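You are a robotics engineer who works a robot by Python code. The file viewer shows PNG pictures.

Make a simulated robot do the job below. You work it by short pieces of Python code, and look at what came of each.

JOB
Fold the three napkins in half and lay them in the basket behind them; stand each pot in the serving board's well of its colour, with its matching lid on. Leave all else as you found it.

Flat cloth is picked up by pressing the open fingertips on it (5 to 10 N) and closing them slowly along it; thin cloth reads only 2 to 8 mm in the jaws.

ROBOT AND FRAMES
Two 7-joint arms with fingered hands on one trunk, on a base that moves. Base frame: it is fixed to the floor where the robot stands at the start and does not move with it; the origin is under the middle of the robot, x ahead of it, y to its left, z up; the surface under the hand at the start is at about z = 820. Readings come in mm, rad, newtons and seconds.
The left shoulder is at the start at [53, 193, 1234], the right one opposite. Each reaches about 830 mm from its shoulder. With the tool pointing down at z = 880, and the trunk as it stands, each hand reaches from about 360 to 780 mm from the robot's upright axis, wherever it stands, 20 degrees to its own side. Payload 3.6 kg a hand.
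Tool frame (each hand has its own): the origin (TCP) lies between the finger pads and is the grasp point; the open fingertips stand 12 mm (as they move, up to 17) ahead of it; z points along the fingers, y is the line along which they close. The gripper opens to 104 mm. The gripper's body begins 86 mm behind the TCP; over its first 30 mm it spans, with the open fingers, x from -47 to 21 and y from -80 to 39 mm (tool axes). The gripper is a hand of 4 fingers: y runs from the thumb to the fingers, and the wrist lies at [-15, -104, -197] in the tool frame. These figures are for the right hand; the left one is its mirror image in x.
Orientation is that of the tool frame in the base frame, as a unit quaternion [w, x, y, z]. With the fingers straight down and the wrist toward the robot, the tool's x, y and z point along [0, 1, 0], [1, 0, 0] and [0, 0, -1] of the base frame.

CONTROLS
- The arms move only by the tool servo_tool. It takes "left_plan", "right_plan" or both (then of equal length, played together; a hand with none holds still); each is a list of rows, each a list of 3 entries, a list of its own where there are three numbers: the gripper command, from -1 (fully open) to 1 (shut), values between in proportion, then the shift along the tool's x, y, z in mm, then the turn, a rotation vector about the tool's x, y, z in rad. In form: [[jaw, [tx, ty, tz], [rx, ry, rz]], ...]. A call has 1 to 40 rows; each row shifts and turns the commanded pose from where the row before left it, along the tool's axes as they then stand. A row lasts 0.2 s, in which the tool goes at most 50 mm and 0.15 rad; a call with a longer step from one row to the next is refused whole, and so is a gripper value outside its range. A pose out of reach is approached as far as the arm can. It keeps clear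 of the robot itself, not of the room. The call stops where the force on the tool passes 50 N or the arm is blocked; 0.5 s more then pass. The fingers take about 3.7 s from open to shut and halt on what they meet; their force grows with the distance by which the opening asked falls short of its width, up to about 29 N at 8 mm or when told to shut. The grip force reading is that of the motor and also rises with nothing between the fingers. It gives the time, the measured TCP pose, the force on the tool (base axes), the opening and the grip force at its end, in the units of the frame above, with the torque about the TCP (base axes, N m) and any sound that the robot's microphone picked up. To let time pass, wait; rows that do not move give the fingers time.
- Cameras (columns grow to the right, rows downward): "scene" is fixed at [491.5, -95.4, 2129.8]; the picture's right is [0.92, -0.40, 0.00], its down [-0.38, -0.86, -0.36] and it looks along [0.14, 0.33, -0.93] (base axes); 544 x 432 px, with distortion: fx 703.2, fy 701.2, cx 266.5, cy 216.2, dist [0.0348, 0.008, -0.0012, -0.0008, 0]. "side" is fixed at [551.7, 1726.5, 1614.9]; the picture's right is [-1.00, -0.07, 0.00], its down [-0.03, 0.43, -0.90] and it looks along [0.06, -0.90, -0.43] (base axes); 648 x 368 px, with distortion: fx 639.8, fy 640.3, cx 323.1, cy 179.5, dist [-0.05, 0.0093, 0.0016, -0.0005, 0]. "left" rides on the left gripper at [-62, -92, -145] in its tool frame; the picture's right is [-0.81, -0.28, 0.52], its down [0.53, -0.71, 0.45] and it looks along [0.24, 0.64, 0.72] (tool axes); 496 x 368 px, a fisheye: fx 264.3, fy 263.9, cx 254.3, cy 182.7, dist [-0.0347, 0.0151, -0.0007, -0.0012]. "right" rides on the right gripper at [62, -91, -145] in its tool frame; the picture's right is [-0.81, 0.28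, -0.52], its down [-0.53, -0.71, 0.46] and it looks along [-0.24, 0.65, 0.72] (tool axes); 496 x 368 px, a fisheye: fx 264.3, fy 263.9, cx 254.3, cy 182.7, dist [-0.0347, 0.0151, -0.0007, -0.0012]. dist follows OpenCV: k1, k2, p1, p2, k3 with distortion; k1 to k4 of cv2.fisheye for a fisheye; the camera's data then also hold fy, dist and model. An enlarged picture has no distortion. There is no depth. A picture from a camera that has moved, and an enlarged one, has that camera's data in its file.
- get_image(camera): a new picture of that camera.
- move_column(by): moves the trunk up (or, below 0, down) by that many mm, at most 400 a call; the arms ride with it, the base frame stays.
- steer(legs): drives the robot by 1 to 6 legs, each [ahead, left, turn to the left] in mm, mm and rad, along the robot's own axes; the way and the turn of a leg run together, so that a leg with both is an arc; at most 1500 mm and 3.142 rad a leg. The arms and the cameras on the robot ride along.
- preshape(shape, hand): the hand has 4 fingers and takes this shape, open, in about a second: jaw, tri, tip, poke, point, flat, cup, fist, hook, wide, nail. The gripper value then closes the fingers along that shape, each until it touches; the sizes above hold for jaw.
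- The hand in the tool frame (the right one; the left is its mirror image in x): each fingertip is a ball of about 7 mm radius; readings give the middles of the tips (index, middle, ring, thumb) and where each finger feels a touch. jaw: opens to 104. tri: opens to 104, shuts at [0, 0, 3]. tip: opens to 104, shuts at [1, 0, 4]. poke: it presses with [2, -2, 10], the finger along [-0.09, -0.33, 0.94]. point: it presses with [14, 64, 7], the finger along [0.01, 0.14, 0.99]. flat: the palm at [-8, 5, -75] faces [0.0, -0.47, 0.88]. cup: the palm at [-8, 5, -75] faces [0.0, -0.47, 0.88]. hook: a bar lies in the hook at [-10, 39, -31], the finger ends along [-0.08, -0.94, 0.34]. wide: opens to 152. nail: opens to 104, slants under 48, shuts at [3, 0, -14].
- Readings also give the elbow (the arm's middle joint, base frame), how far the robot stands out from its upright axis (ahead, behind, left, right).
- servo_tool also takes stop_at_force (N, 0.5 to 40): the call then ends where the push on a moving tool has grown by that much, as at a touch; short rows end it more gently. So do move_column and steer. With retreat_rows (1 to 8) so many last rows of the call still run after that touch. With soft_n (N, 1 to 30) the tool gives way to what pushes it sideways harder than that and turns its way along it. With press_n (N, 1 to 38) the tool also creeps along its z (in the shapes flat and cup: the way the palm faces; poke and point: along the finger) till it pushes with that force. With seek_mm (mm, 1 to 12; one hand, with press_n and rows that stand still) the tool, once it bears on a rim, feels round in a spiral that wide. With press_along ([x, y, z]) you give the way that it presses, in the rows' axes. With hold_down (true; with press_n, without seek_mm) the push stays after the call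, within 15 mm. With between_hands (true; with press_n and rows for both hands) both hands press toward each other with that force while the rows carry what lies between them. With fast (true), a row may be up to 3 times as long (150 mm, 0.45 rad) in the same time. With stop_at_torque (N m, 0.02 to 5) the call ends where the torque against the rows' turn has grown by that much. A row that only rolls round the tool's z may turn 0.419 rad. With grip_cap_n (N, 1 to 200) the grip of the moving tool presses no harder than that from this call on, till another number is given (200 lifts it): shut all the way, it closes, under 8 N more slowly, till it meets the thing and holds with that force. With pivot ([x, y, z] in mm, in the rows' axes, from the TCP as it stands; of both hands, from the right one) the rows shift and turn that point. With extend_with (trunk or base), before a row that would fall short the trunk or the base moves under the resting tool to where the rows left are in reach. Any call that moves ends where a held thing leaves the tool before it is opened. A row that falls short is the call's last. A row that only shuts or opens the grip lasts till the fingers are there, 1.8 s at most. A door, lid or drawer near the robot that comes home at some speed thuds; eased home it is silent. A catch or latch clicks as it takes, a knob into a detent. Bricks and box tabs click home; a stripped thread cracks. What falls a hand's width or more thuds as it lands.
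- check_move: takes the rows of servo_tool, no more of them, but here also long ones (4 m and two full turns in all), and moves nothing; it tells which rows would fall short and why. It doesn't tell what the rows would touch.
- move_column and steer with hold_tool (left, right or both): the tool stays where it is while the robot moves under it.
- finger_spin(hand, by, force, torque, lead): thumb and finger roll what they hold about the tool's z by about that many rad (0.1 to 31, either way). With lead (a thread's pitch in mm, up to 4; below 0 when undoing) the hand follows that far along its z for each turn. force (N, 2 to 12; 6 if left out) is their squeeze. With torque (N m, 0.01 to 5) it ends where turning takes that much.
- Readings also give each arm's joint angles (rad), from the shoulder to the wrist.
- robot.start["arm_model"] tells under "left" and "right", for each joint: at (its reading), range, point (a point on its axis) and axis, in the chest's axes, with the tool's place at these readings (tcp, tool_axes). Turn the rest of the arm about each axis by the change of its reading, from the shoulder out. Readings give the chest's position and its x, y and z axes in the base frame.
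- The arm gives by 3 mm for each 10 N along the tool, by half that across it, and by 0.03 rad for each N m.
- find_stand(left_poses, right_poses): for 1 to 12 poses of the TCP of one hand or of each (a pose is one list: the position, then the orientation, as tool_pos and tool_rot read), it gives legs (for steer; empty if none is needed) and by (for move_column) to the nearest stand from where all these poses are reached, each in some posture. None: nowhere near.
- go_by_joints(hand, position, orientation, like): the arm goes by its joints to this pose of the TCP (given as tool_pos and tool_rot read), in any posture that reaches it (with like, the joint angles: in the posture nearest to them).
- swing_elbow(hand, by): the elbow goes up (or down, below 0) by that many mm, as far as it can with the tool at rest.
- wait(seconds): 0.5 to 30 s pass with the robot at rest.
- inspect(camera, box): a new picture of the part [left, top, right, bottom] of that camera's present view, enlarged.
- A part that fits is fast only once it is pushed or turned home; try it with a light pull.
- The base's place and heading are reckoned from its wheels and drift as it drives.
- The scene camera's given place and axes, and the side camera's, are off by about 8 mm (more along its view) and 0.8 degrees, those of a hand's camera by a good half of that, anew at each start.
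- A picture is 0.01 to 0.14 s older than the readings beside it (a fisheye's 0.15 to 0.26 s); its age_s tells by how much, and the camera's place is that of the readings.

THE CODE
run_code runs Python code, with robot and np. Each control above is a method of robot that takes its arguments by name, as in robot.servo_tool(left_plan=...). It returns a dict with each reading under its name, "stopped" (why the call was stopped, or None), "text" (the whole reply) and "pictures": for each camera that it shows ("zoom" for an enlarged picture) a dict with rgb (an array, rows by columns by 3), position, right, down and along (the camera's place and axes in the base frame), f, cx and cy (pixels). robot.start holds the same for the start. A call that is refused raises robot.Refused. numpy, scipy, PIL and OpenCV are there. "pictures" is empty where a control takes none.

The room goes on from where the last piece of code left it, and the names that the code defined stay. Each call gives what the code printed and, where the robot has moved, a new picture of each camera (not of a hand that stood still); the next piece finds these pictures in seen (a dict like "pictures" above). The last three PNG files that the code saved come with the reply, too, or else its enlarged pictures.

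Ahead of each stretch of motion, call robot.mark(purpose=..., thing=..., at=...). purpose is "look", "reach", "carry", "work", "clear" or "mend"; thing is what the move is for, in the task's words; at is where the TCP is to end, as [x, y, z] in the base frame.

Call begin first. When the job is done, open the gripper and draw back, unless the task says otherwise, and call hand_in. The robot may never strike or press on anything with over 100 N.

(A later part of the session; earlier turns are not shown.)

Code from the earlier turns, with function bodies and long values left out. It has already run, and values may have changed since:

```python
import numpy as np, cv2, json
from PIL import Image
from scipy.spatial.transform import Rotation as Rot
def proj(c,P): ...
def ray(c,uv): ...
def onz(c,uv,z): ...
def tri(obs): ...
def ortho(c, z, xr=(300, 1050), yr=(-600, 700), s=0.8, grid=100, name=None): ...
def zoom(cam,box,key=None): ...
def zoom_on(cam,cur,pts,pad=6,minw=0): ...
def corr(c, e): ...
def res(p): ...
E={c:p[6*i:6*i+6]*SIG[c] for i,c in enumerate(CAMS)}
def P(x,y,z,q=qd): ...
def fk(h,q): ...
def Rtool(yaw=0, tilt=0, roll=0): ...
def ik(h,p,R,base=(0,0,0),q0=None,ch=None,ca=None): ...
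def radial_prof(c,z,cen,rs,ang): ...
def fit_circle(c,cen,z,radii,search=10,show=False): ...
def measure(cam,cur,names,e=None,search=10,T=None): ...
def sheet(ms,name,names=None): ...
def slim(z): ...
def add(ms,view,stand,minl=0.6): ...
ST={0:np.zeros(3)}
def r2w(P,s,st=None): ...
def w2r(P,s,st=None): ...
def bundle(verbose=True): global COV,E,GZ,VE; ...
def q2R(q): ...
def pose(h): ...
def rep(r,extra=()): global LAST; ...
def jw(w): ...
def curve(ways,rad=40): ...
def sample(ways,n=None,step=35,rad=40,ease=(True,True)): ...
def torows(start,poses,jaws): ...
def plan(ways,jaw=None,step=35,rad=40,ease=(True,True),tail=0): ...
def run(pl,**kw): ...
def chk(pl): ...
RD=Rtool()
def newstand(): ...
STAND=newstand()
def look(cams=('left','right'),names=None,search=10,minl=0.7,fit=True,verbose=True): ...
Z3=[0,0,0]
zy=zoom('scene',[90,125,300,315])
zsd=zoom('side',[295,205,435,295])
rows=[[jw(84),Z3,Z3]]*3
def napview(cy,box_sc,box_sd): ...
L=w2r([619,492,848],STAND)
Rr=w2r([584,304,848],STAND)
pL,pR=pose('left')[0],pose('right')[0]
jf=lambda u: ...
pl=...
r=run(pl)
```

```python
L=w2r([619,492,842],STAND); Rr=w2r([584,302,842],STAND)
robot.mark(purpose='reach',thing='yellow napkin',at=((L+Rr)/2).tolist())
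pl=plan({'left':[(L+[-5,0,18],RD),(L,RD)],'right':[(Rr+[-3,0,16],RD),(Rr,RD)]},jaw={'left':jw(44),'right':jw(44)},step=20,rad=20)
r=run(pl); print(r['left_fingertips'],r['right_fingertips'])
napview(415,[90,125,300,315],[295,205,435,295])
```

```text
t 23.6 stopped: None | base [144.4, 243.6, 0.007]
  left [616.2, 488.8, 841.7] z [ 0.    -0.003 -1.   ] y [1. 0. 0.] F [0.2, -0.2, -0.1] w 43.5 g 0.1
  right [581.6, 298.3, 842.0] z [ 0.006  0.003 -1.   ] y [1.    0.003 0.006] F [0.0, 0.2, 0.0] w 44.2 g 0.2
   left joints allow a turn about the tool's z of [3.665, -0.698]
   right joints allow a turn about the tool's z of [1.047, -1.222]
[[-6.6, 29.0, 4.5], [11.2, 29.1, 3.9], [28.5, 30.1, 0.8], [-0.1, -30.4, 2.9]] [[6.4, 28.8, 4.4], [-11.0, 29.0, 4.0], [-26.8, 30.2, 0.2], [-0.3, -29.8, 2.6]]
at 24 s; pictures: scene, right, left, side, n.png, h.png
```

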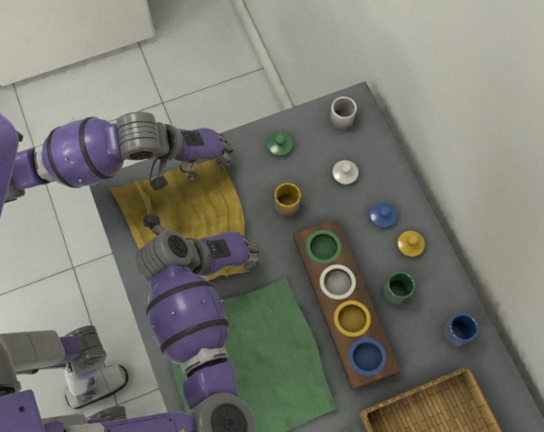

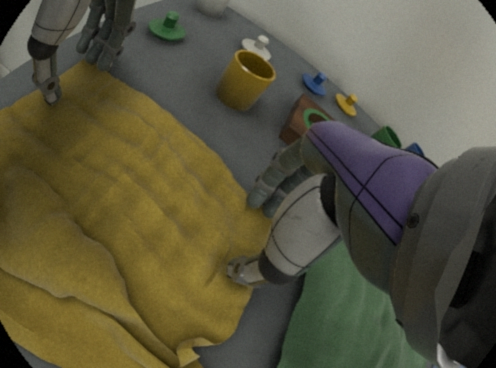

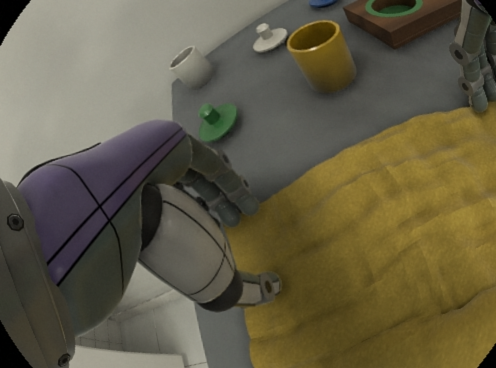

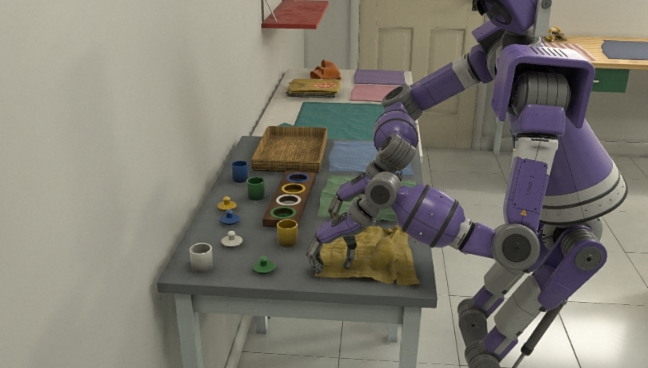

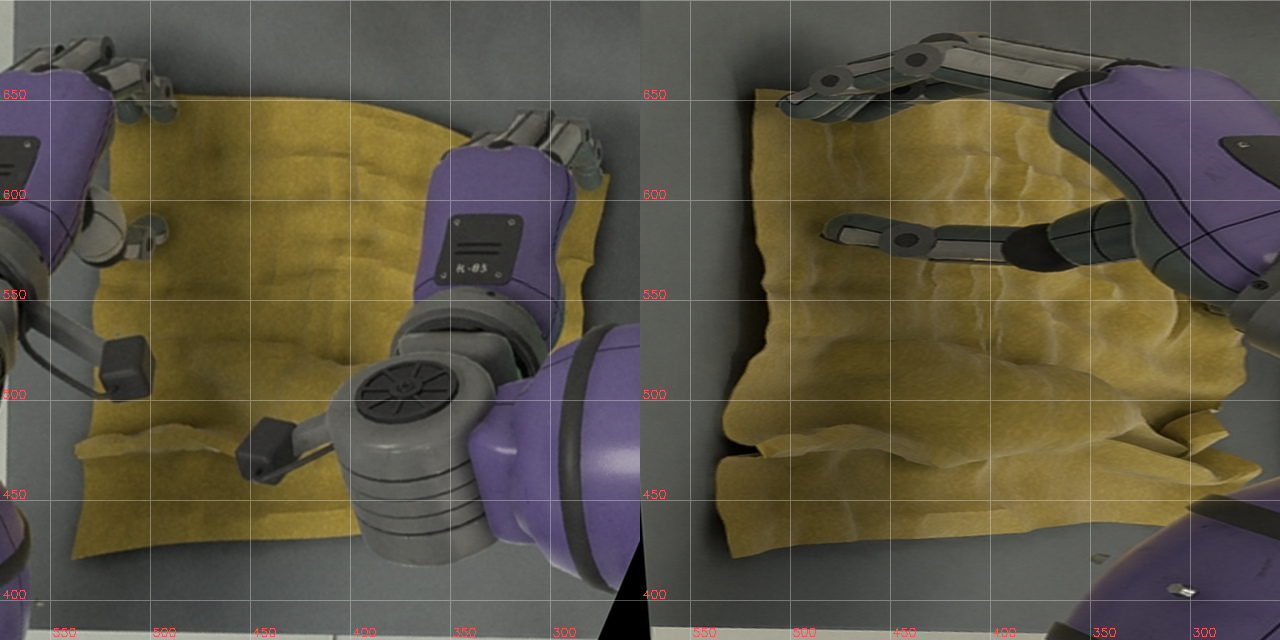

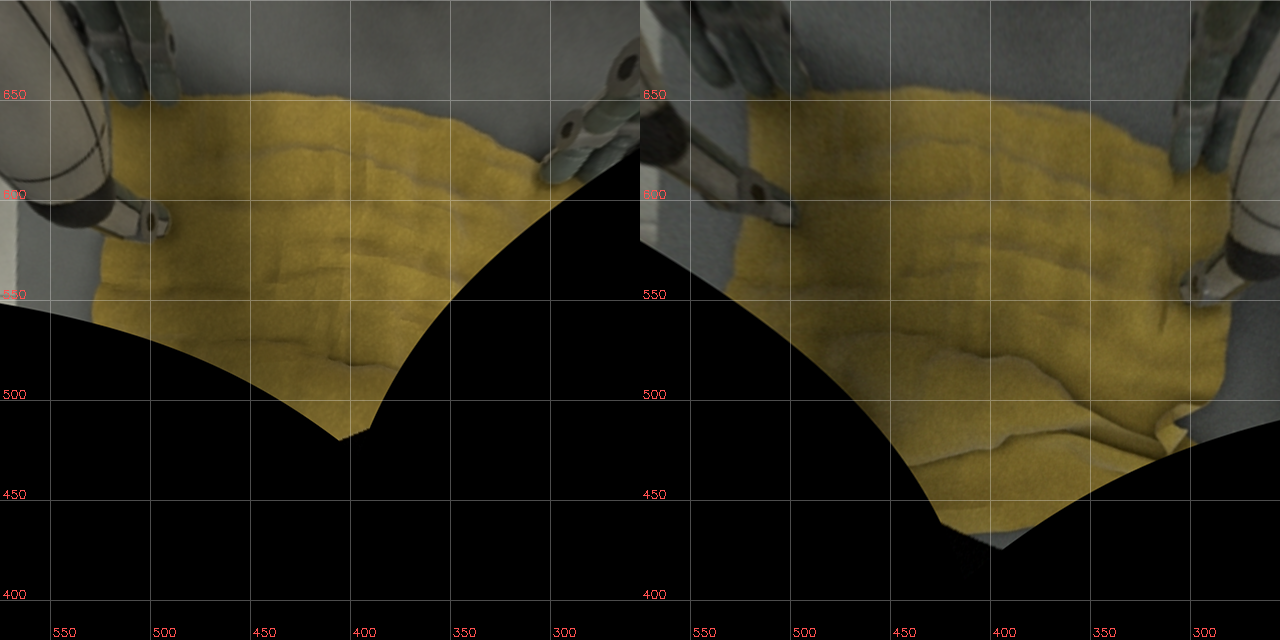

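```python
robot.mark(purpose='work',thing='yellow napkin',at=[597,394,832])
j=jw(44)
rows=[[j,[0,-2.5,5],Z3],[j,[0,0,3],Z3]]+[[j,Z3,Z3]]*4
r=run({'left_plan':rows,'right_plan':rows},press_n=8); print(r['left_fingertips'],r['right_fingertips'],r['left_moment'],r['right_moment'])
r=run({'right_plan':[[1.,Z3,Z3]]*3},press_n=8,grip_cap_n=12); print(r['left_fingertips'],r['right_fingertips'])
def tipzoom(h,cam,half=45):
    cur=robot.get_image(camera=cam)['pictures'][cam]; p,R=pose(h)
    P=p if cam in('left','right') else r2w(p,STAND)
    z=zoom_on(cam,corr(cur,E[cam]),[P+[a*half,b*half,c*half*.6] for a in(-1,1) for b in(-1,1) for c in(-1,1)],pad=0)
    if z is None: return np.zeros((400,400,3),np.uint8)
    im=z['rgb']; return cv2.resize(im,(int(im.shape[1]*400/im.shape[0]),400))
Image.fromarray(np.hstack([tipzoom('right','right',30),tipzoom('right','left'),tipzoom('right','scene')])).save('h.png')
```

```text
t 25.1 stopped: None | base [144.4, 243.6, 0.007]
  left [614.0, 488.6, 832.1] z [ 0.007 -0.004 -1.   ] y [1.    0.003 0.007] F [-0.6, 0.1, 8.2] w 43.0 g 0.2
  right [578.7, 299.4, 832.3] z [ 0.001 -0.001 -1.   ] y [1.    0.    0.001] F [0.7, -1.2, 6.8] w 44.9 g 0.0
   left_mean force [-0.34, 0.44, 9.93]
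   right_mean force [0.39, -1.24, 9.89]
   left joints allow a turn about the tool's z of [3.491, -0.698]
   right joints allow a turn about the tool's z of [1.047, -1.222]
[[-5.3, 27.4, 3.4], [11.2, 29.1, 3.9], [28.5, 30.1, 0.8], [-0.1, -30.4, 2.9]] [[6.4, 28.8, 4.4], [-11.0, 29.0, 4.0], [-26.8, 30.2, 0.2], [-0.3, -29.8, 2.6]] [0.02, -0.1, 0.03] [-0.04, 0.14, -0.01]
t 27.9 stopped: None | base [144.4, 243.6, 0.007]
  left [614.5, 488.4, 832.2] z [ 0.007  0.001 -1.   ] y [ 1.    -0.     0.007] F [0.4, 0.4, 6.5] w 44.0 g 0.0
  right [578.9, 299.2, 831.4] z [ 0.006  0.    -1.   ] y [1.    0.001 0.006] F [0.7, -1.0, 8.7] w 7.0 g 11.8
   left_mean force [0.07, 0.41, 6.93]
   left_touch [None, None, None, [-4.3, -34.2, 12.2]]
   right_mean force [0.73, 0.1, 5.81]
   right joints allow a turn about the tool's z of [1.047, -1.222]
[[-6.4, 29.3, 4.1], [11.2, 29.1, 3.9], [28.5, 30.1, 0.8], [-0.1, -30.4, 2.9]] [[6.1, 3.7, 2.7], [-10.5, 3.4, 2.1], [-27.0, 2.5, -0.2], [1.3, -11.2, 0.2]]
at 28 s; pictures: scene, right, left, side, h.png
```

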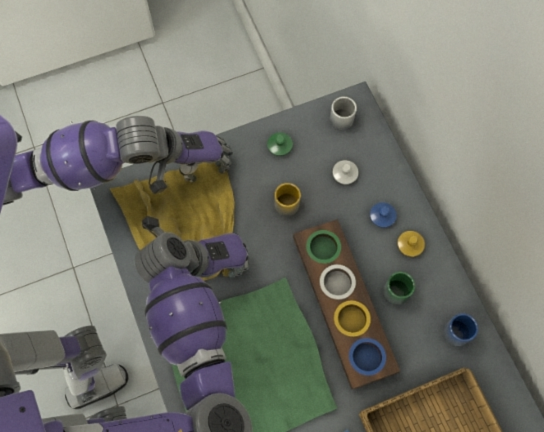

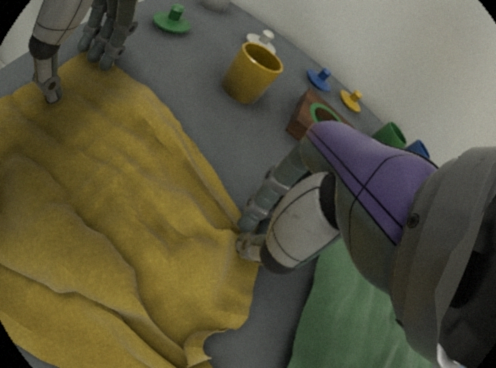

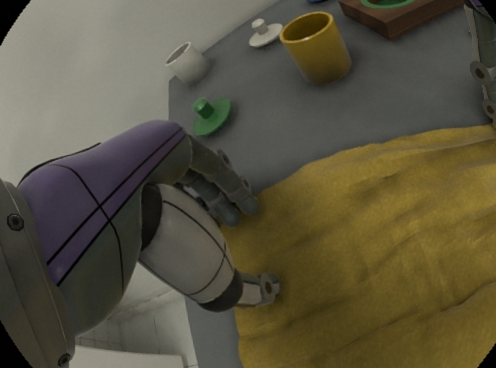

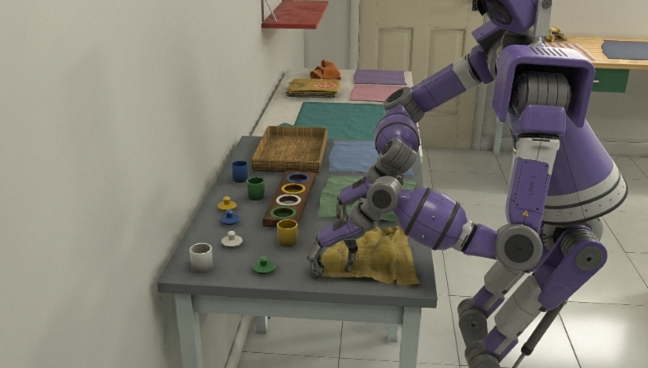

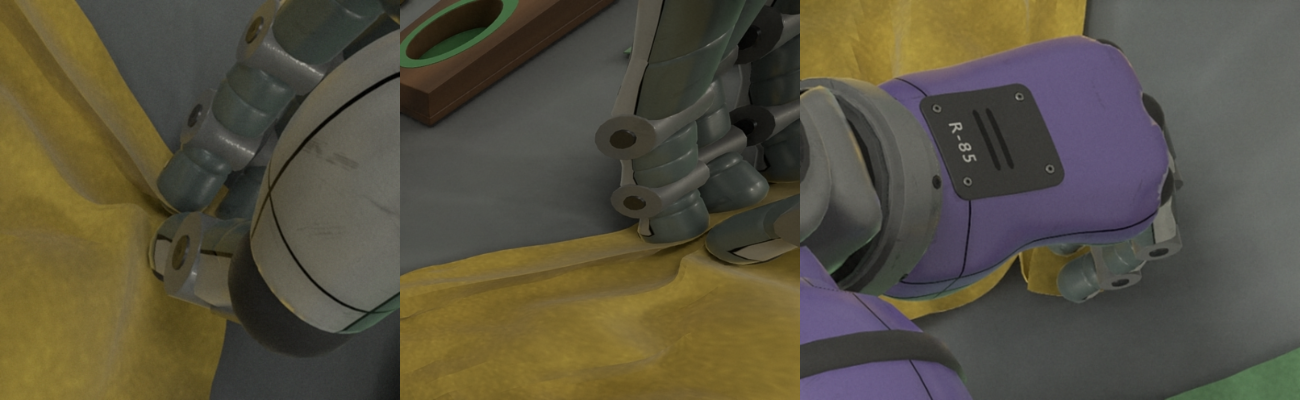

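```python
a=zoom('right',[215,205,275,265])['rgb']; b=zoom('left',[456,95,496,145])['rgb']; c=zoom('side',[325,205,385,245])['rgb']
Image.fromarray(np.hstack([cv2.resize(x,(int(x.shape[1]*500/x.shape[0]),500)) for x in (a,b,c)])).save('h.png')
zy=zoom('scene',[90,125,300,315]); zsd=zoom('side',[295,205,435,295])
Image.fromarray(np.hstack([ortho(corr(zy,E['scene']),823,(380,700),(255,575),s=2,grid=50),ortho(corr(zsd,E['side']),823,(380,700),(255,575),s=2,grid=50)])).save('n.png')
print(r['text'])
```

```text
clock: 27.9
left_tool_pos: [614.5, 488.4, 832.2]
left_tool_rot: [0.002, 0.707, 0.707, 0.003]
left_force: [0.4, 0.4, 6.5]
left_mean force: [0.07, 0.41, 6.93]
left_moment: [0.03, 0.01, -0.03]
left_grip_width: 44.0
left_grasp_force: 0.0
left_shape: jaw
left_fingertips: [[-6.4, 29.3, 4.1], [11.2, 29.1, 3.9], [28.5, 30.1, 0.8], [-0.1, -30.4, 2.9]]
left_touch: [-, -, -, [-4.3, -34.2, 12.2]]
left_joint angles: [0.419, 0.443, -0.113, 1.976, 0.3, -1.299, 0.276]
left_elbow: [238.0, 569.0, 953.0]
right_tool_pos: [578.9, 299.2, 831.4]
right_tool_rot: [0.002, 0.707, 0.708, 0.002]
right_force: [0.7, -1.0, 8.7]
right_mean force: [0.73, 0.1, 5.81]
right_moment: [-0.01, 0.03, -0.01]
right_grip_width: 7.0
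right_grasp_force: 11.8
right_shape: jaw
right_fingertips: [[6.1, 3.7, 2.7], [-10.5, 3.4, 2.1], [-27.0, 2.5, -0.2], [1.3, -11.2, 0.2]]
right_joint angles: [1.332, 0.272, -1.597, 1.817, 0.297, -1.538, 1.588]
right_elbow: [449.0, -3.0, 1055.0]
right joints allow a turn about the tool's z of: [1.047, -1.222]
trunk travel left (down, up): [-462.0, 74.0]
robot x, y, heading: [144.4, 243.6, 0.007]
stands out: [530.0, 260.0, 390.0, 300.0]
chest position: [178.0, 244.9, 1241.6]
chest axes: [[0.9299, 0.001, -0.3679], [-0.001, 1.0, 0.0002], [0.3679, 0.0002, 0.9299]]
at 28 s; pictures: h.png, n.png
```

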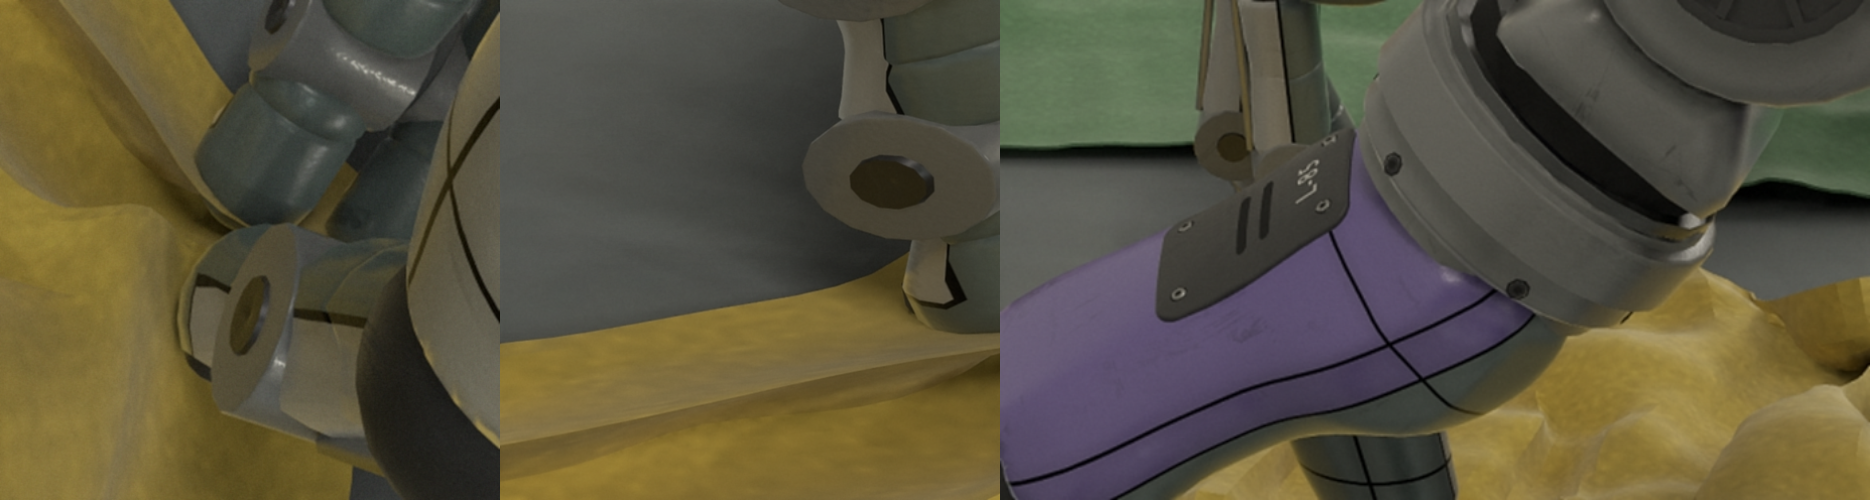

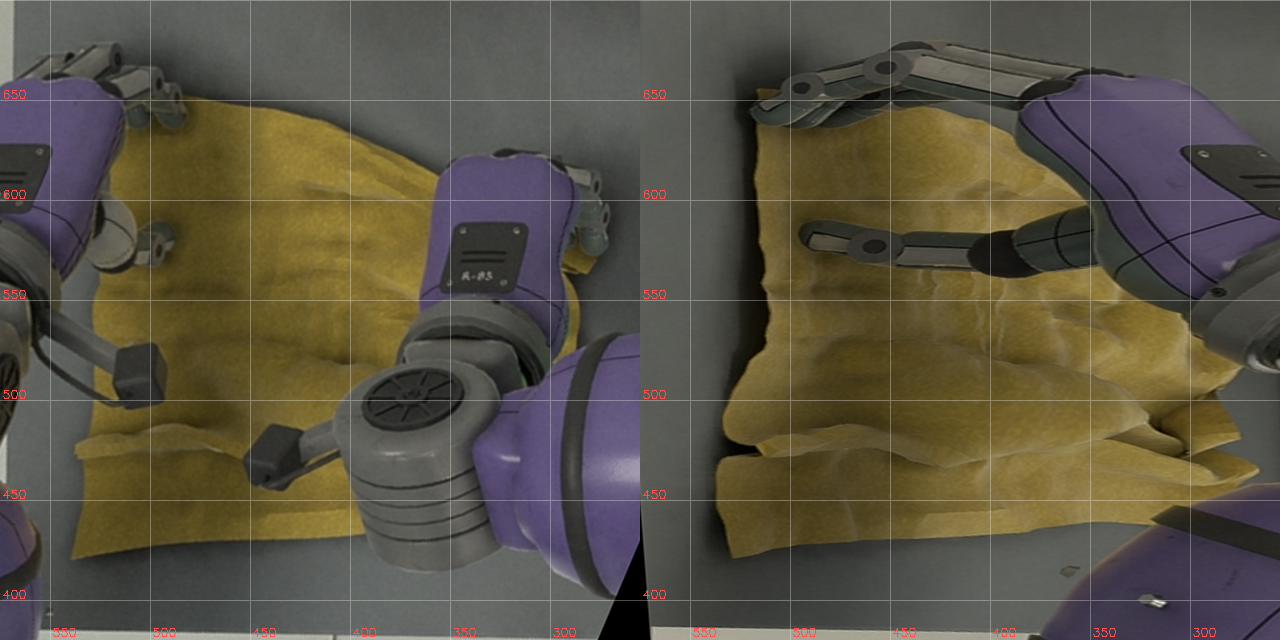

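```python
r=run({'left_plan':[[1.,Z3,Z3]]*4},press_n=6,grip_cap_n=7.5); print(r['left_fingertips'],r['right_fingertips'])
Image.fromarray(np.hstack([tipzoom('left','left',22),tipzoom('left','right',30),tipzoom('left','side',40)])).save('h.png')
```

```text
t 31.9 stopped: None | base [144.4, 243.6, 0.007]
  left [614.3, 488.6, 831.2] z [ 0.007  0.001 -1.   ] y [1.    0.001 0.007] F [1.7, -0.5, 4.8] w 1.0 g 7.7
  right [579.1, 299.8, 831.5] z [ 0.004  0.001 -1.   ] y [1.    0.003 0.004] F [0.6, 1.2, 8.4] w 0.0 g 12.4
   left_mean force [-0.62, -0.37, 4.79]
   right_mean force [0.69, 0.98, 8.75]
   left joints allow a turn about the tool's z of [3.491, -0.698]
[[-5.8, 14.6, 3.7], [11.1, 2.6, 2.9], [27.7, 6.6, -0.4], [-1.8, 2.5, 0.6]] [[5.5, -0.1, 3.2], [-10.3, -3.4, 2.5], [-26.8, 0.3, 0.4], [-0.9, -6.7, 2.2]]
at 32 s; pictures: scene, right, left, side, h.png
```

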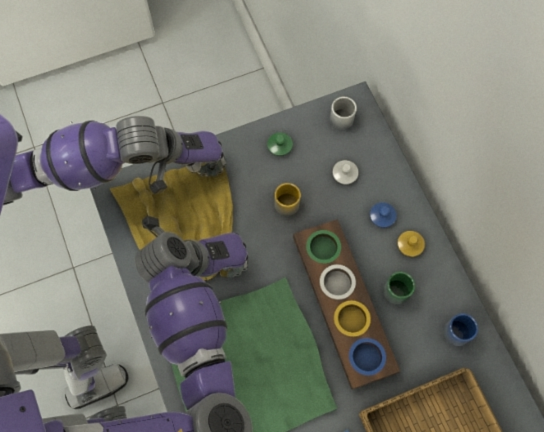

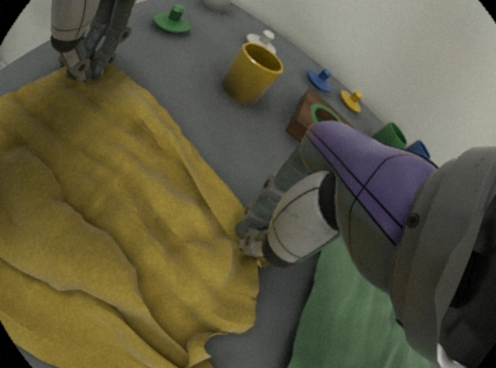

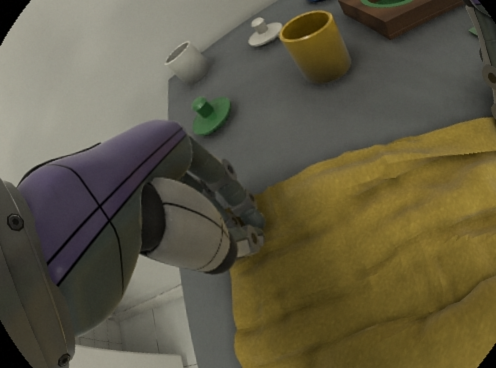

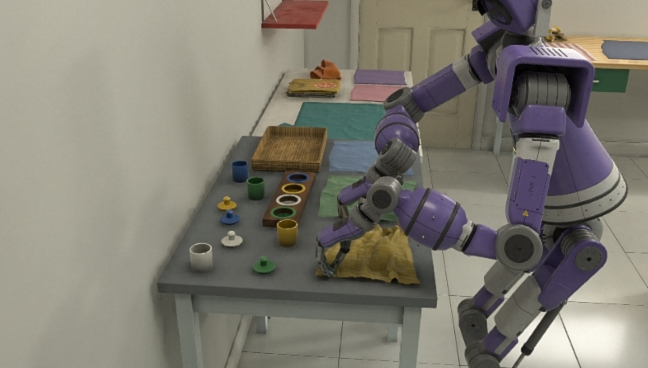

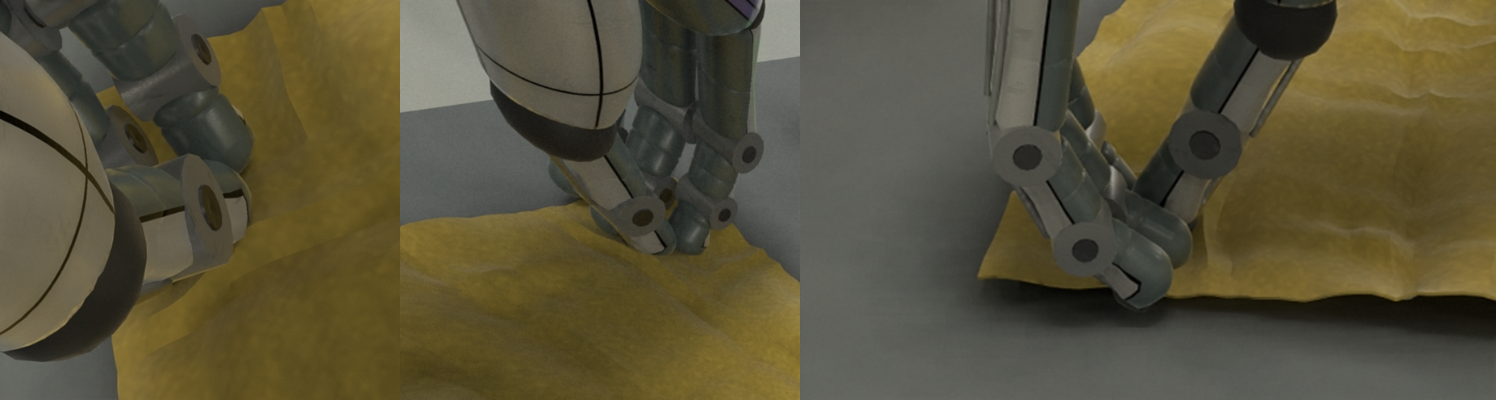

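```python
robot.mark(purpose='work',thing='yellow napkin',at=[597,394,857])
rows=[[1.,[0,0,-5],Z3],[1.,[0,0,-10],Z3],[1.,[0,0,-10],Z3]]
r=run({'left_plan':rows,'right_plan':rows},grip_cap_n=15); print(r['left_fingertips'],r['right_fingertips'])
napview(415,[90,125,300,315],[295,205,435,295])
Image.fromarray(np.hstack([tipzoom('left','left',30),tipzoom('right','right',30),tipzoom('left','side',60)])).save('t.png')
```

```text
t 32.8 stopped: stopped in row 3 (right hand): the held thing left the tool; the commanded pose is now the measured one | base [144.4, 243.6, 0.007]
  left [613.6, 488.6, 853.7] z [ 0.003  0.    -1.   ] y [1.    0.001 0.003] F [0.0, -0.1, -0.3] w 0.5 g 2.9
  right [578.4, 298.8, 852.3] z [ 0.001 -0.001 -1.   ] y [1.    0.001 0.001] F [-0.1, 0.2, 0.0] w 0.0 g 14.7
   left joints allow a turn about the tool's z of [3.665, -0.873]
   right joints allow a turn about the tool's z of [1.047, -1.396]
   stopped in row 3 (right hand) the held thing left the tool; the commanded pose is now the measured one
[[-6.1, 15.0, 3.2], [11.3, 0.9, 1.8], [27.7, 6.6, -0.4], [-2.6, 4.1, 0.0]] [[8.9, -0.1, 2.8], [-12.2, -3.3, 2.4], [-26.8, 0.3, 0.4], [0.4, -4.4, 1.3]]
at 33 s; pictures: scene, right, left, side, n.png, h.png, t.png
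```

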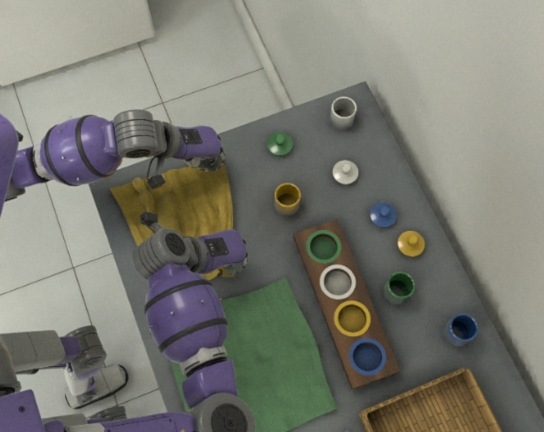

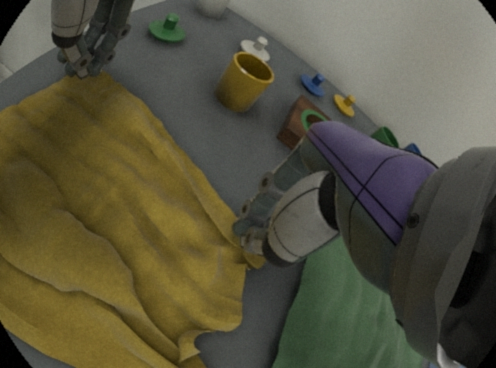

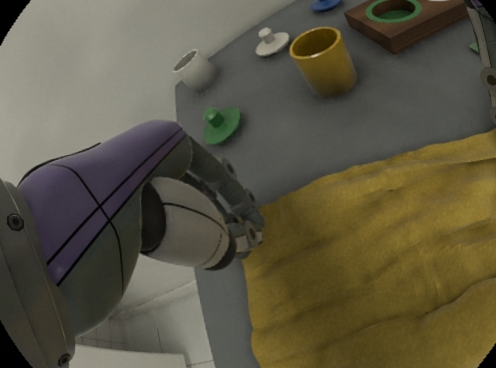

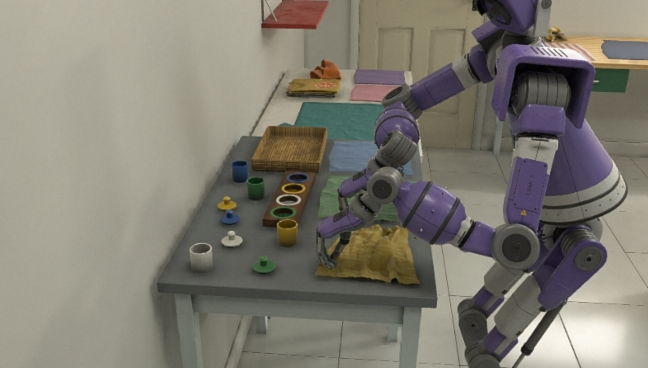

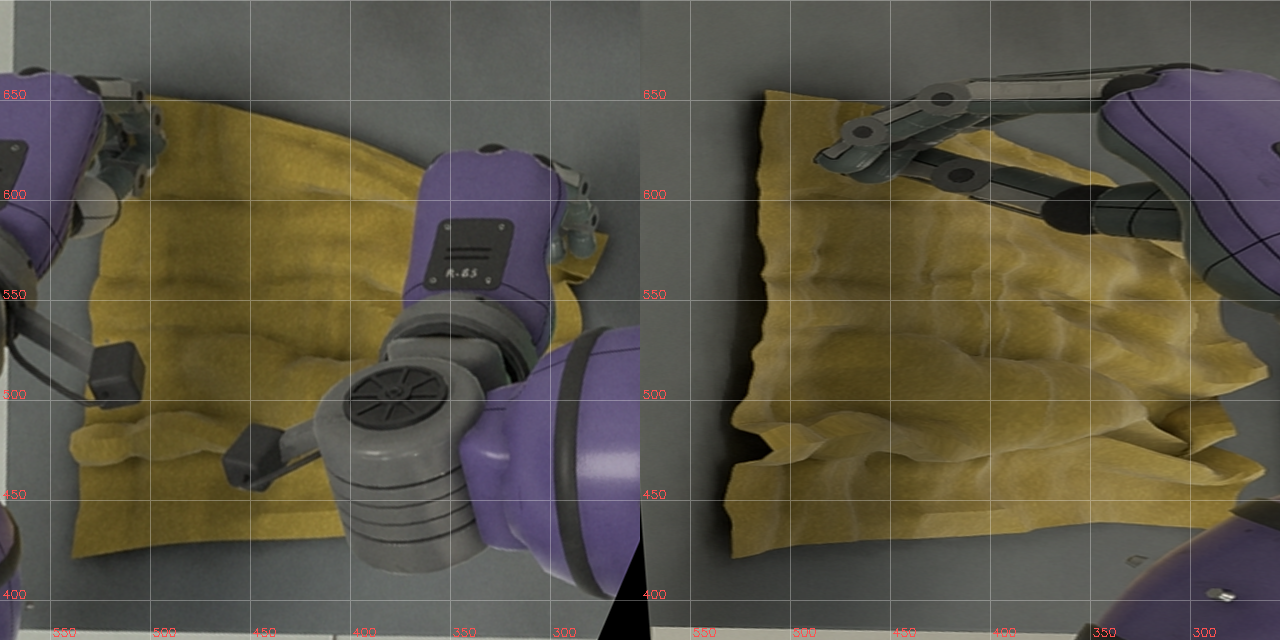

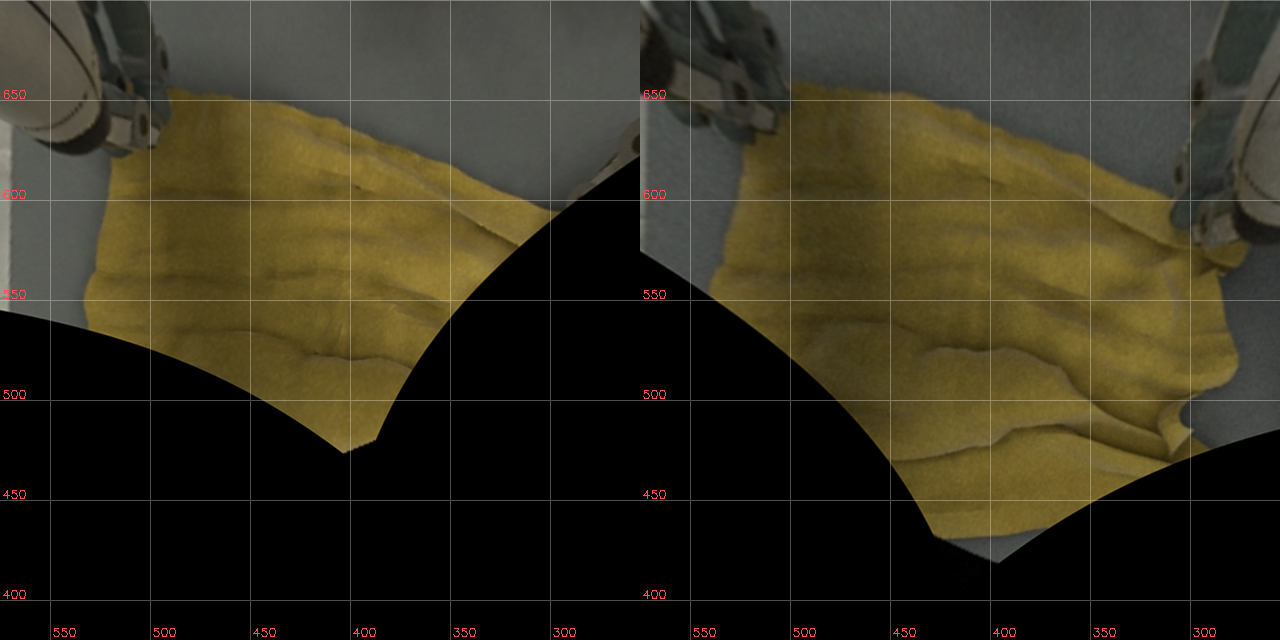

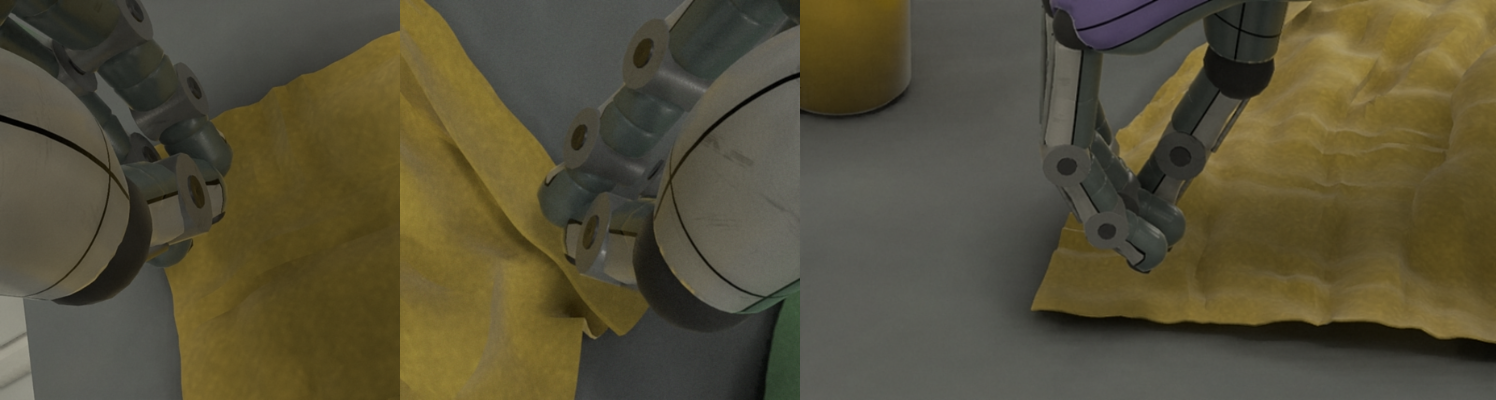

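```python
robot.mark(purpose='mend',thing='yellow napkin',at=[650,405,832])
j=jw(16)
pl=plan({'left':[(w2r([620,490,837],STAND),RD)],'right':[(w2r([574,304,837],STAND),RD)]},jaw={'left':j,'right':j},step=12,tail=3)
r=run(pl,grip_cap_n=200)
rows=[[j,[0,0,3],Z3]]+[[j,Z3,Z3]]*3
r=run({'left_plan':rows,'right_plan':rows},press_n=5)
pL,pR=pose('left')[0],pose('right')[0]
pl=plan({'left':[(pL+[38,20,0],RD)],'right':[(pR+[70,3,0],RD)]},step=11)
r=run(pl,press_n=5); print(r['left_fingertips'],r['right_fingertips'])
napview(415,[90,125,300,315],[295,205,435,295])
```

```text
t 34.0 stopped: None | base [144.4, 243.6, 0.007]
  left [617.6, 487.2, 837.3] z [ 0.  0. -1.] y [1.    0.001 0.   ] F [0.0, -0.1, 0.1] w 16.7 g 0.0
  right [571.4, 300.8, 837.5] z [ 0.001 -0.001 -1.   ] y [1.    0.001 0.001] F [0.1, 0.1, 0.1] w 17.3 g 0.0
   left_mean force [0.17, -0.18, -0.11]
   right_mean force [0.02, 0.14, 0.05]
   left joints allow a turn about the tool's z of [3.491, -0.698]
   right joints allow a turn about the tool's z of [0.873, -1.396]
t 35.3 stopped: None | base [144.4, 243.6, 0.007]
  left [617.8, 486.6, 832.1] z [ 0.004  0.001 -1.   ] y [1.    0.001 0.004] F [-0.5, 0.5, 6.4] w 16.5 g 0.0
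  right [571.6, 300.8, 832.5] z [ 0.006  0.    -1.   ] y [1.    0.    0.006] F [0.1, -1.0, 6.3] w 16.7 g 0.0
   left_mean force [-0.19, 0.46, 5.04]
   left_touch [None, None, None, [-4.3, -19.9, 11.6]]
   right_mean force [0.2, -0.59, 5.19]
   left joints allow a turn about the tool's z of [3.491, -0.698]
   right joints allow a turn about the tool's z of [0.873, -1.396]
t 37.6 stopped: None | base [144.4, 243.6, 0.007]
  left [655.4, 505.9, 831.9] z [ 0.001 -0.001 -1.   ] y [1.    0.001 0.001] F [-0.5, -1.3, 2.2] w 18.4 g 0.0
  right [640.3, 304.7, 833.0] z [-0.01   0.001 -1.   ] y [ 1.     0.003 -0.01 ] F [-3.6, 0.8, 5.3] w 15.8 g 0.0
   left joints allow a turn about the tool's z of [2.443, -0.873]
   right joints allow a turn about the tool's z of [1.571, -2.269]
[[-5.7, 13.4, 3.8], [11.9, 15.4, 4.1], [27.7, 14.4, 0.2], [1.3, -13.9, 2.5]] [[5.4, 15.7, 3.7], [-9.8, 14.6, 4.2], [-26.8, 16.1, 0.3], [-0.8, -21.6, 4.0]]
at 39 s; pictures: scene, right, left, side, n.png, h.png
```

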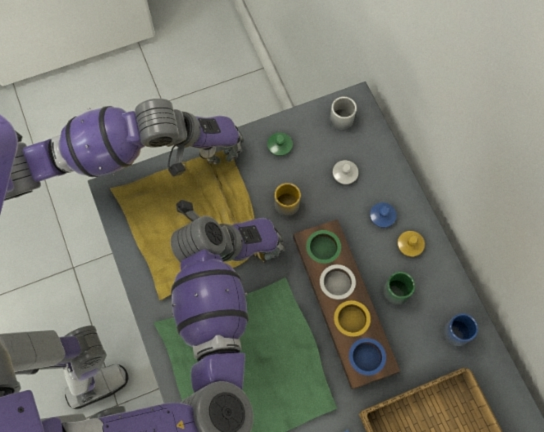

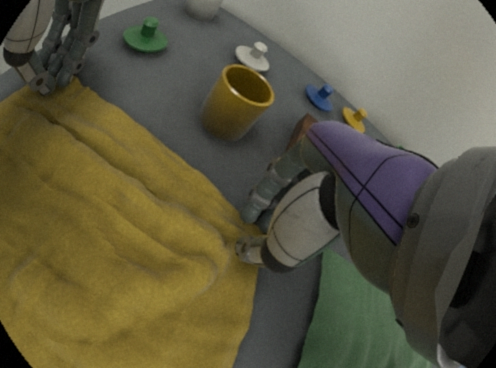

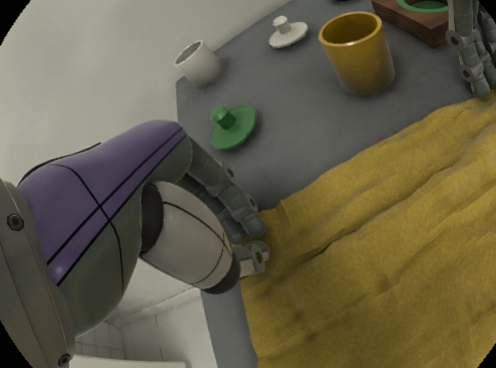

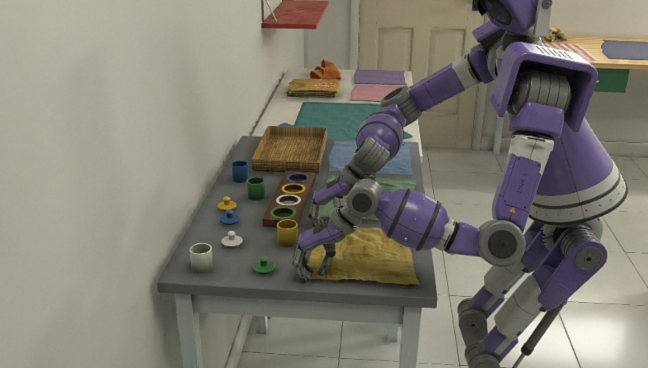

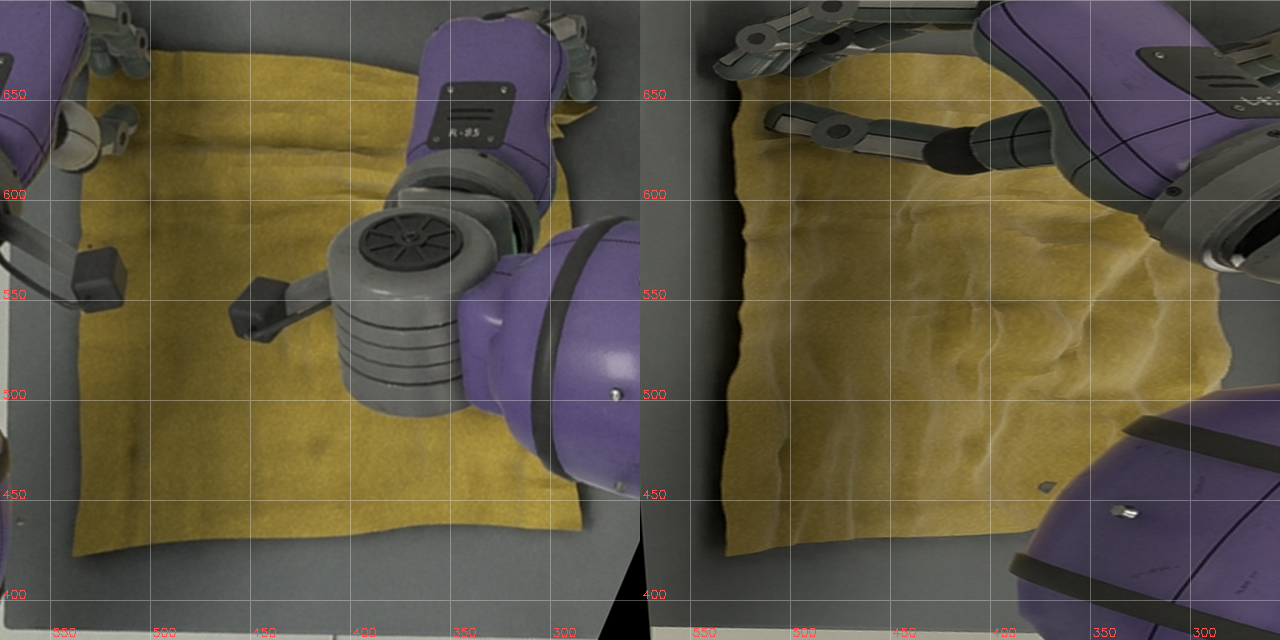

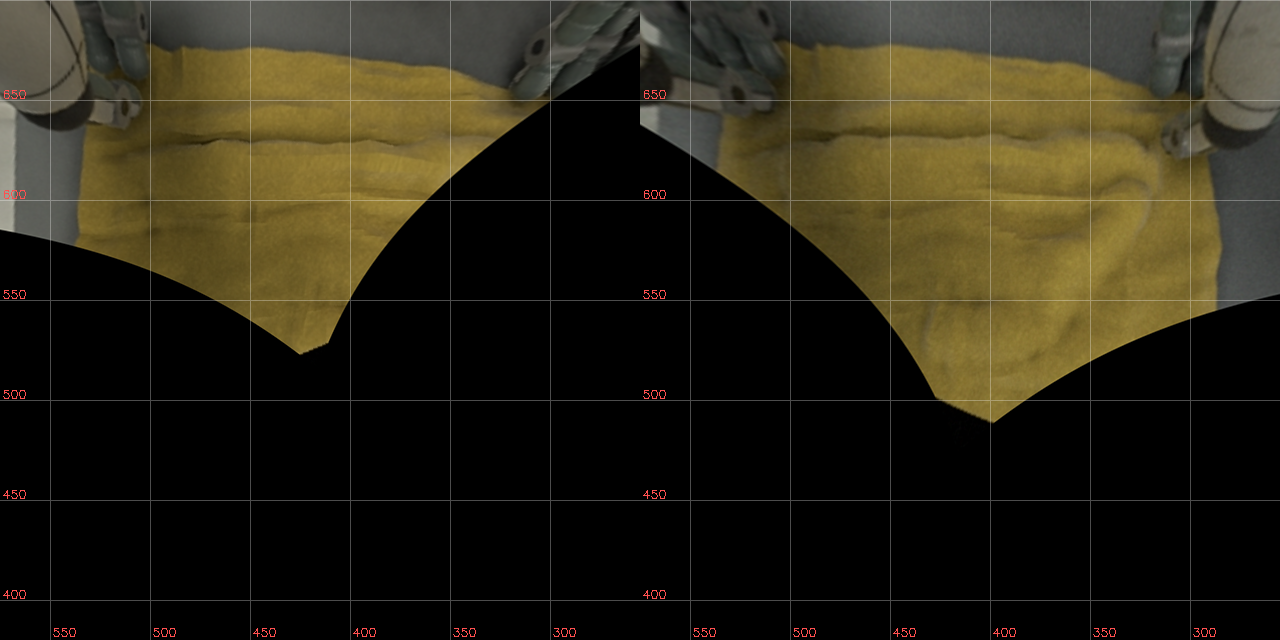

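```python
RP=Rtool(0,0.8)
L=w2r([555,494,842],STAND); Rr=w2r([561,324,842],STAND)
robot.mark(purpose='reach',thing='yellow napkin',at=((L+Rr)/2).tolist())
pL,pR=pose('left')[0],pose('right')[0]
jf=lambda u: jw(16) if u<0.3 else -1.
pl=plan({'left':[(pL+[0,0,32],RP),(L+[0,0,22],RP),(L+[0,0,8],RP)],'right':[(pR+[0,0,32],RP),(Rr+[0,0,22],RP),(Rr+[0,0,8],RP)]},jaw={'left':jf,'right':jf},step=11,rad=20)
print(len(pl['left_plan'])); chk(pl)
r=run(pl); print(r['left_fingertips'],r['right_fingertips'])
napview(415,[90,125,300,315],[295,205,435,295])
```

```text
15
check: every row is in reach
left fingertips at the last pose, as now bent (base frame): [[565.0, 486.0, 846.0], [567.0, 503.0, 845.0], [568.0, 520.0, 849.0], [539.0, 492.0, 846.0]]
right fingertips at the last pose, as now bent (base frame): [[574.0, 326.0, 844.0], [575.0, 309.0, 843.0], [576.0, 293.0, 847.0], [546.0, 320.0, 844.0]]
t 42.0 stopped: None | base [144.4, 243.6, 0.007]
  left [552.9, 492.1, 849.1] z [ 0.01  -0.004 -1.   ] y [1.   0.   0.01] F [0.0, -0.2, 0.0] w 98.3 g 0.2
  right [559.8, 320.6, 846.4] z [ 0.02  -0.003 -1.   ] y [ 1.    -0.003  0.02 ] F [0.0, 0.2, 0.0] w 96.7 g 0.2
   left joints allow a turn about the tool's z of [4.014, -0.698]
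   right joints allow a turn about the tool's z of [1.571, -1.396]
[[-5.6, 58.1, 3.2], [10.7, 59.4, 4.0], [26.8, 59.6, 0.3], [-0.2, -58.2, 1.9]] [[5.6, 58.3, 3.4], [-11.6, 59.4, 3.9], [-27.9, 58.9, 0.3], [-0.2, -59.2, 1.7]]
at 44 s; pictures: scene, right, left, side, n.png, h.png
```

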